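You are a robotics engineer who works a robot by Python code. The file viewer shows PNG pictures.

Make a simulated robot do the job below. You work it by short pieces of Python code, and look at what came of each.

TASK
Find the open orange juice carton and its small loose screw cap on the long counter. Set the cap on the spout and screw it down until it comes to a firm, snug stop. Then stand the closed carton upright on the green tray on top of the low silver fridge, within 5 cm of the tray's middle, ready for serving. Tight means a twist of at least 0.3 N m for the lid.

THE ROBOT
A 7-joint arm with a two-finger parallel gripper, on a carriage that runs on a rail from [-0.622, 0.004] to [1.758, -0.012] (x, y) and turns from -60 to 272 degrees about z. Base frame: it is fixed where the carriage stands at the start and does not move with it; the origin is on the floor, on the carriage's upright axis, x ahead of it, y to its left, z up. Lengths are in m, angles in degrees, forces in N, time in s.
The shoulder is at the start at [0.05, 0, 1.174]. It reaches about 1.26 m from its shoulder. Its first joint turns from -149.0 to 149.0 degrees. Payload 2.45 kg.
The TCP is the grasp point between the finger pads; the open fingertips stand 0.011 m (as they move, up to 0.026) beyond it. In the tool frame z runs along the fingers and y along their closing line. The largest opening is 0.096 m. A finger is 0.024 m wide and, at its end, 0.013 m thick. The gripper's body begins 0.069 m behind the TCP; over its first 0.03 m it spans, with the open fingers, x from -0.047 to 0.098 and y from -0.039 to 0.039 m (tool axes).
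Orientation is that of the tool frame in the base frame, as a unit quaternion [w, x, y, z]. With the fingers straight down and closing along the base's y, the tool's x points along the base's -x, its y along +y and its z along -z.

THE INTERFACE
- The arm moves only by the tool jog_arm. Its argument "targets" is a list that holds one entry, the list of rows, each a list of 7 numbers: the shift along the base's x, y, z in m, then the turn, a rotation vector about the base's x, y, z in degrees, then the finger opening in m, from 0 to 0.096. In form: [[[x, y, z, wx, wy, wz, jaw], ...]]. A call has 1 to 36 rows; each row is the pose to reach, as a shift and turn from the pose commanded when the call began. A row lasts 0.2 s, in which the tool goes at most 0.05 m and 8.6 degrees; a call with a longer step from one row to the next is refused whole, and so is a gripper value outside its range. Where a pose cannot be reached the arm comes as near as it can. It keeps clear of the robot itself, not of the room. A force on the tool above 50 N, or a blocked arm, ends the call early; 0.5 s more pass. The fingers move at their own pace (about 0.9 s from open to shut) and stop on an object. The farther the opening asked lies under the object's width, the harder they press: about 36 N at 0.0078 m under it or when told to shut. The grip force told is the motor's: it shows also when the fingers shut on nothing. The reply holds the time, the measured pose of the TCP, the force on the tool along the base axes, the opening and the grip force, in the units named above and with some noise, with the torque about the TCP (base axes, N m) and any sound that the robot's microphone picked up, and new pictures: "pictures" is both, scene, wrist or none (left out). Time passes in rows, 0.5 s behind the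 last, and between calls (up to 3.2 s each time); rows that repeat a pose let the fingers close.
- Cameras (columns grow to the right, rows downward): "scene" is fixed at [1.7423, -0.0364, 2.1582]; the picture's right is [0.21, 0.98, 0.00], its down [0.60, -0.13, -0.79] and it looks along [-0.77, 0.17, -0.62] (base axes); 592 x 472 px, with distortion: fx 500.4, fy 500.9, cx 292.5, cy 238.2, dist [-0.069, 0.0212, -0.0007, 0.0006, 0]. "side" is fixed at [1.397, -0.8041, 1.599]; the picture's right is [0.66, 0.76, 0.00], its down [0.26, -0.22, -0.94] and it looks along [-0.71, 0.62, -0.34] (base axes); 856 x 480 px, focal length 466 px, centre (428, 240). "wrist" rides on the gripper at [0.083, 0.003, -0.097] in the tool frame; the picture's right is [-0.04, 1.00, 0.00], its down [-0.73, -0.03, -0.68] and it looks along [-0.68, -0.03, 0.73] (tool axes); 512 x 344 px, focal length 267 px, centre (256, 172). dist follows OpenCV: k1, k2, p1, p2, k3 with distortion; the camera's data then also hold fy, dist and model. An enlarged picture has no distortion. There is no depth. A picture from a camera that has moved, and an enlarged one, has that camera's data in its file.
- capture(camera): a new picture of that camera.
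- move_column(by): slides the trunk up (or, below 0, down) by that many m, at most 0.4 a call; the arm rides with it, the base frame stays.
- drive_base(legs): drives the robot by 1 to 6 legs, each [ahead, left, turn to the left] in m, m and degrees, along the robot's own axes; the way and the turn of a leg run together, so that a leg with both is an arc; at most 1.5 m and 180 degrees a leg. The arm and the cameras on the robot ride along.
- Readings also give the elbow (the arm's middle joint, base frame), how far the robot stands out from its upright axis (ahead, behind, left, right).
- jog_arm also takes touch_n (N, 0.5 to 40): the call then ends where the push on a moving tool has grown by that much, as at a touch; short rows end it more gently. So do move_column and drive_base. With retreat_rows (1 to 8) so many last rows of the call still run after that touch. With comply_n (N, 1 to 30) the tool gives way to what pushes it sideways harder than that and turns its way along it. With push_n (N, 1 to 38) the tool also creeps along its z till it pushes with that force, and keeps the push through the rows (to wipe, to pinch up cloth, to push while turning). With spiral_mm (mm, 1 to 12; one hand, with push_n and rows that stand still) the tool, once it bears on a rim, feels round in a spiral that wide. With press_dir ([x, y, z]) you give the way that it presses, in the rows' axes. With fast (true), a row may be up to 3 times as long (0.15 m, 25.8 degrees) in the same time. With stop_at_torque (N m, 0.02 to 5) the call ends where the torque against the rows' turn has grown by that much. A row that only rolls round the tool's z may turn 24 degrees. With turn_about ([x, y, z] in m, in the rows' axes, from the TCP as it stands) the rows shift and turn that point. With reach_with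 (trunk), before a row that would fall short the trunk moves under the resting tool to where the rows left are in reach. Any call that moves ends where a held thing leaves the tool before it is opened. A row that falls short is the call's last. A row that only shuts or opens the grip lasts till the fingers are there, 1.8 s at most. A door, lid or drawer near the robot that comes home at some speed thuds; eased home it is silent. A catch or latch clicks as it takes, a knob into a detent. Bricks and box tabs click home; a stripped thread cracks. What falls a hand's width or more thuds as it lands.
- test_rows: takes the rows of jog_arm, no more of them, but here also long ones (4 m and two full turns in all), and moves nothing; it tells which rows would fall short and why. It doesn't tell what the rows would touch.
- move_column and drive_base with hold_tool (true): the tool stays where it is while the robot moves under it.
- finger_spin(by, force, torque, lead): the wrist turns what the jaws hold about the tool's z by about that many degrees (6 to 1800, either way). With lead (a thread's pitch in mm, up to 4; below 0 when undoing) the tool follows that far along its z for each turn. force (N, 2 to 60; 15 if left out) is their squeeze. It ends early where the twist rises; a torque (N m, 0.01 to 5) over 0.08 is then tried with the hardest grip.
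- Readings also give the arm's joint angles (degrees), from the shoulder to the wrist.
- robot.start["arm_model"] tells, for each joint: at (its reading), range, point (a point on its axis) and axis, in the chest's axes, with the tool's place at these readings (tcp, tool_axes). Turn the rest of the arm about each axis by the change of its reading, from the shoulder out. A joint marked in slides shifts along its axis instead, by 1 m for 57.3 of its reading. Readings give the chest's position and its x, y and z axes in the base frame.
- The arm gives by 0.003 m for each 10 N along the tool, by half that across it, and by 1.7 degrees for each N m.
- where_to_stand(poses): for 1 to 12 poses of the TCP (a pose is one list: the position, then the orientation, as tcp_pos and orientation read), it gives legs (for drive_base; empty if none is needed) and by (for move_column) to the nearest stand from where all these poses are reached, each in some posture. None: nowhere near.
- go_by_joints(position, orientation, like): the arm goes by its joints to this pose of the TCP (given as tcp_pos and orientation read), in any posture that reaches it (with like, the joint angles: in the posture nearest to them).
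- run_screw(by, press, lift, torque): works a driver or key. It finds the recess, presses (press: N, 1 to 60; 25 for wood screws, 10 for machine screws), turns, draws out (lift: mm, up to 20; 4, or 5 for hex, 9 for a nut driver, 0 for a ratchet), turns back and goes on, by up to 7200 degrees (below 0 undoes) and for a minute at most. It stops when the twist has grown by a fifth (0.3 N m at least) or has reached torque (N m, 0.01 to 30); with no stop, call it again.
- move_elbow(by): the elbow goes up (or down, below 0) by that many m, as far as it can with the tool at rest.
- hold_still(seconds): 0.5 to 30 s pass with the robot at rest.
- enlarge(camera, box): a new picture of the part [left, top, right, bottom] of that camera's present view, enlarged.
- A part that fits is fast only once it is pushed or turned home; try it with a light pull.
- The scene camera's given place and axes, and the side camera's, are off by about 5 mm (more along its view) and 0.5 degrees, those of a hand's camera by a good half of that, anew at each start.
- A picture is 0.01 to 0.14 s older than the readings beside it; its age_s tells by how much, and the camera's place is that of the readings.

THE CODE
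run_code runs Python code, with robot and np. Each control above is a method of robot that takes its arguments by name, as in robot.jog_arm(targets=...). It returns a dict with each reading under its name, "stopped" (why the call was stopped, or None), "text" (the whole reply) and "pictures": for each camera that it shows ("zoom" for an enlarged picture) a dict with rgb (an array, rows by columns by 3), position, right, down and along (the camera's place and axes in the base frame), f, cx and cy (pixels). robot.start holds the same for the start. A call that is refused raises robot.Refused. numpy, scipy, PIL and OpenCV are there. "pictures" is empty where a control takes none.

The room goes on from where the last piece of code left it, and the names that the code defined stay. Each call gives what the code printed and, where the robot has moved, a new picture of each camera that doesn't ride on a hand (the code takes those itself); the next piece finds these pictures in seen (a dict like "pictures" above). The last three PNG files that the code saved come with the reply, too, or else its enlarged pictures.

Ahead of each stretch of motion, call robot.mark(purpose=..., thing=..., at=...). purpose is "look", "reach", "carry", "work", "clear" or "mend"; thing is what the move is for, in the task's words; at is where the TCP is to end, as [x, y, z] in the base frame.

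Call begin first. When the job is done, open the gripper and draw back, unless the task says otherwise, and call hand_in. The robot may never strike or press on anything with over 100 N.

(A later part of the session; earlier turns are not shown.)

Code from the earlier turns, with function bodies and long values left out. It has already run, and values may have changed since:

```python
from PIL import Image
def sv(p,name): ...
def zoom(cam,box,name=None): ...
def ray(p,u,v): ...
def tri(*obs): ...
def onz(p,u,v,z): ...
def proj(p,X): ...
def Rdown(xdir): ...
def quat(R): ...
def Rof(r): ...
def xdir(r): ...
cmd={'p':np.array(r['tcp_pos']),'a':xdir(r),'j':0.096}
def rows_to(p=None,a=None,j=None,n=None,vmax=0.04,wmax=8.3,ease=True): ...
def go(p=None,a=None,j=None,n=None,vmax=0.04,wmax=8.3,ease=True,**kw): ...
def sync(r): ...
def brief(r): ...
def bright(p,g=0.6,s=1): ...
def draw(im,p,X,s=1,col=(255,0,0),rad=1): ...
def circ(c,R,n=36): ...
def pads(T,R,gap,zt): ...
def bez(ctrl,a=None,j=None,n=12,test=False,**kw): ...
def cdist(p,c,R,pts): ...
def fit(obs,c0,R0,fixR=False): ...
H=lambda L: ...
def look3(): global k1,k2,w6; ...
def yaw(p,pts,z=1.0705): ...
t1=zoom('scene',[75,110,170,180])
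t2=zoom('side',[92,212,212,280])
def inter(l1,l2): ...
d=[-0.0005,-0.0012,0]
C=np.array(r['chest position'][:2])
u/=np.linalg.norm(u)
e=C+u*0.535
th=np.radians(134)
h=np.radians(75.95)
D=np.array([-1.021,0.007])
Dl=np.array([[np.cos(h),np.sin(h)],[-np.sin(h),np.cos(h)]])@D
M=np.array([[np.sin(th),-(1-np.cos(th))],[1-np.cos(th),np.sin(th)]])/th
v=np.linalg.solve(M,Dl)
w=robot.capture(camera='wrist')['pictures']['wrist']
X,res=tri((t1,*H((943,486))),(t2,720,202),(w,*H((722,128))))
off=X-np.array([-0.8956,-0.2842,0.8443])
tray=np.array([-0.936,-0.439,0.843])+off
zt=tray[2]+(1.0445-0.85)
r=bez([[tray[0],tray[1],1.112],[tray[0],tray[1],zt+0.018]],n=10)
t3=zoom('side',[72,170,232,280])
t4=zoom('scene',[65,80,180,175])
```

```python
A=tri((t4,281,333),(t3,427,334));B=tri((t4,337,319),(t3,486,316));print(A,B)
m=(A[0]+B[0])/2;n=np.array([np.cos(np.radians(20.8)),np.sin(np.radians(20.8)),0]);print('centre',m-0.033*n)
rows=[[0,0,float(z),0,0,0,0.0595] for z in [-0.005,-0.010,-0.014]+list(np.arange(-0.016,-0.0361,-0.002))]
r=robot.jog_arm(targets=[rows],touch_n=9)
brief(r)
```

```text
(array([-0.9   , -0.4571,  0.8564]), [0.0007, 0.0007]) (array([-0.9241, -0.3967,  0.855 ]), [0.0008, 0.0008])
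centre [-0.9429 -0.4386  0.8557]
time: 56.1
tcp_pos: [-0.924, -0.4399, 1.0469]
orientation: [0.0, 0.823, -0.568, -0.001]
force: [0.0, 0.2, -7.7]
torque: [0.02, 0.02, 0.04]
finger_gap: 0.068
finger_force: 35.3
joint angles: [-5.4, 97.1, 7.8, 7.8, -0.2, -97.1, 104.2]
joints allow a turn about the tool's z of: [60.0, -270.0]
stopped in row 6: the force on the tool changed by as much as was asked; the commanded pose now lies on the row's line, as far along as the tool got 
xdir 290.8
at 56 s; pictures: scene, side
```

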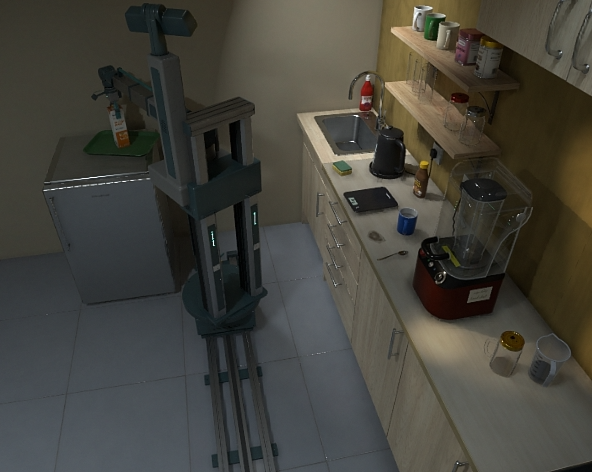

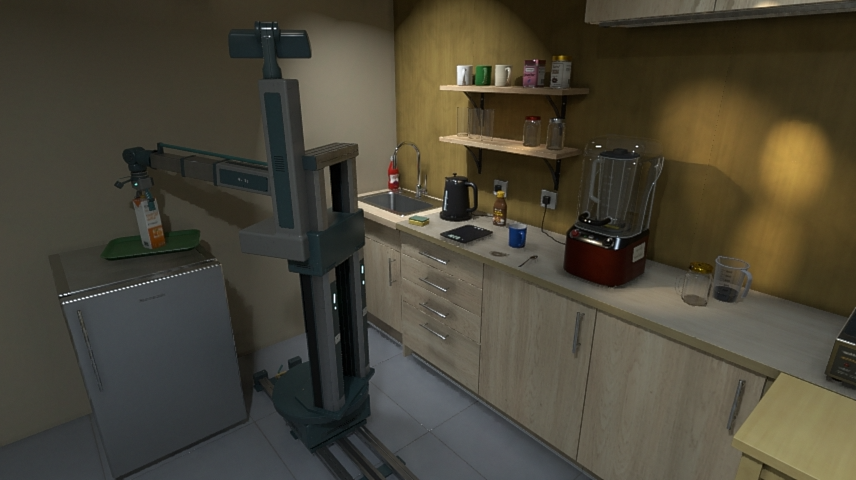

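```python
robot.mark(purpose='clear',thing='orange juice carton',at=[-0.78,-0.34,1.18])
r=robot.jog_arm(targets=[[[0,0,-0.0025,0,0,0,0.0595],[0,0,-0.0025,0,0,0,0.096]]]);brief(r)
assert r['finger_gap']>0.09
sync(r);cmd['j']=0.096;p=cmd['p'].copy()
r=bez([[p[0],p[1],1.14],[p[0],p[1],1.18],[p[0],p[1],1.19],[-0.78,-0.34,1.18]],n=10);brief(r)
t3=zoom('side',[72,170,232,280]);Image.fromarray(bright(t3,0.55,1)).save('b.png')
t4=zoom('scene',[65,80,180,175]);Image.fromarray(bright(t4,0.55,1)).save('a.png')
t5=zoom('side',[120,180,170,208]);Image.fromarray(bright(t5,0.55,1)).save('c.png')
```

```text
time: 57.7
tcp_pos: [-0.9236, -0.4401, 1.0458]
orientation: [-0.001, 0.823, -0.568, -0.002]
force: [0.3, -0.7, -0.4]
torque: [-0.02, -0.01, 0.03]
finger_gap: 0.0955
finger_force: 0.0
joint angles: [-5.5, 96.8, 7.8, 7.8, -0.2, -96.9, 104.2]
joints allow a turn about the tool's z of: [60.0, -270.0] 
xdir 290.8
time: 60.2
tcp_pos: [-0.7814, -0.3376, 1.1803]
orientation: [-0.001, 0.824, -0.567, -0.002]
force: [0.0, -0.1, 0.2]
torque: [-0.02, -0.03, -0.01]
finger_gap: 0.0955
finger_force: 0.0
joint angles: [-5.3, 111.8, 3.9, 3.9, -0.2, -111.8, 104.0]
joints allow a turn about the tool's z of: [60.0, -270.0] 
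xdir 290.9
at 60 s; pictures: scene, side, b.png, a.png, c.png
```

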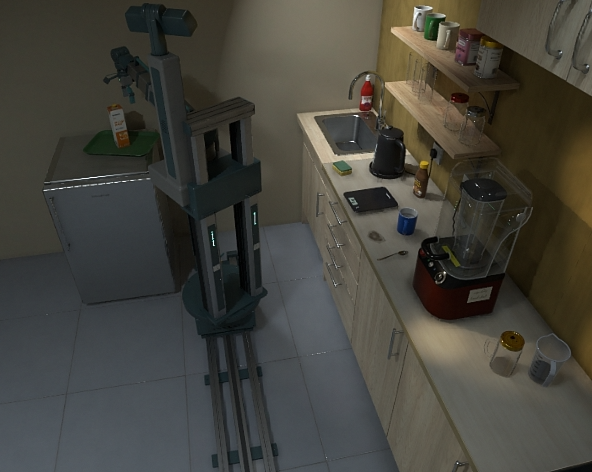

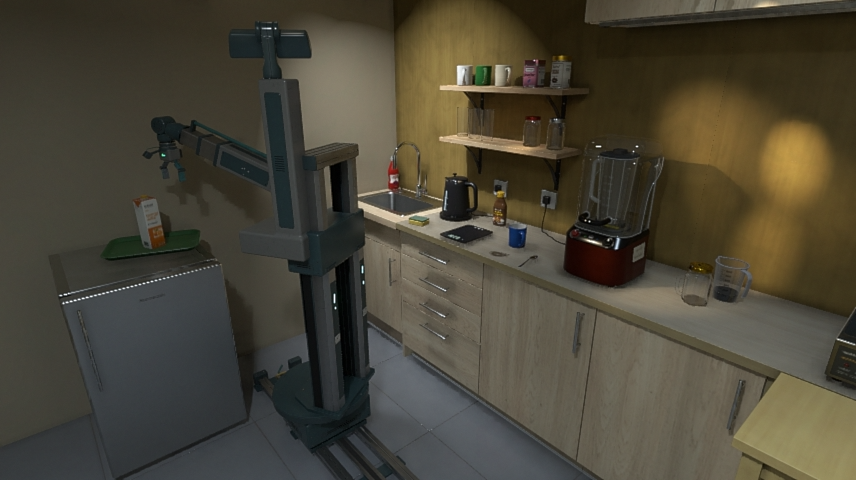

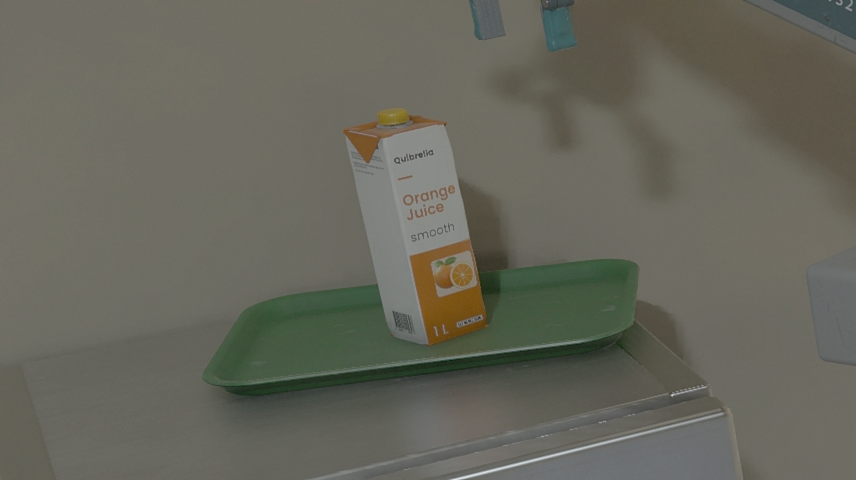

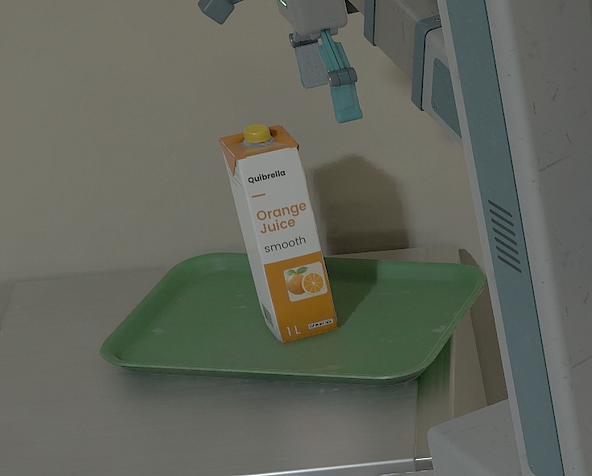

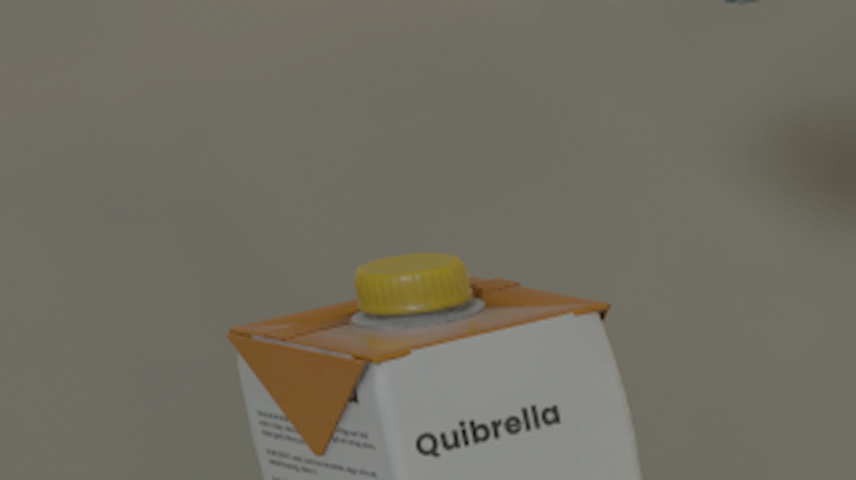

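```python
capX=tri((t4,257,129),(t3,392,112));print(capX)
A=tri((t4,283,344),(t3,429,345));B=tri((t4,339,329),(t3,488,327));c=(A[0]+B[0])/2-0.033*n
print(c,np.linalg.norm(c[:2]-[-0.936,-0.439]),np.linalg.norm(capX[0][:2]-[-0.936,-0.439]))
```

```text
(array([-0.9446, -0.4388,  1.0796]), [0.0, 0.0])
[-0.9412 -0.439   0.8437] 0.005230235696188373 0.008582209780963981
at 60 s; pictures: none, as the robot has not moved
```

Request:
hand_in()

```text
Handed in.
```

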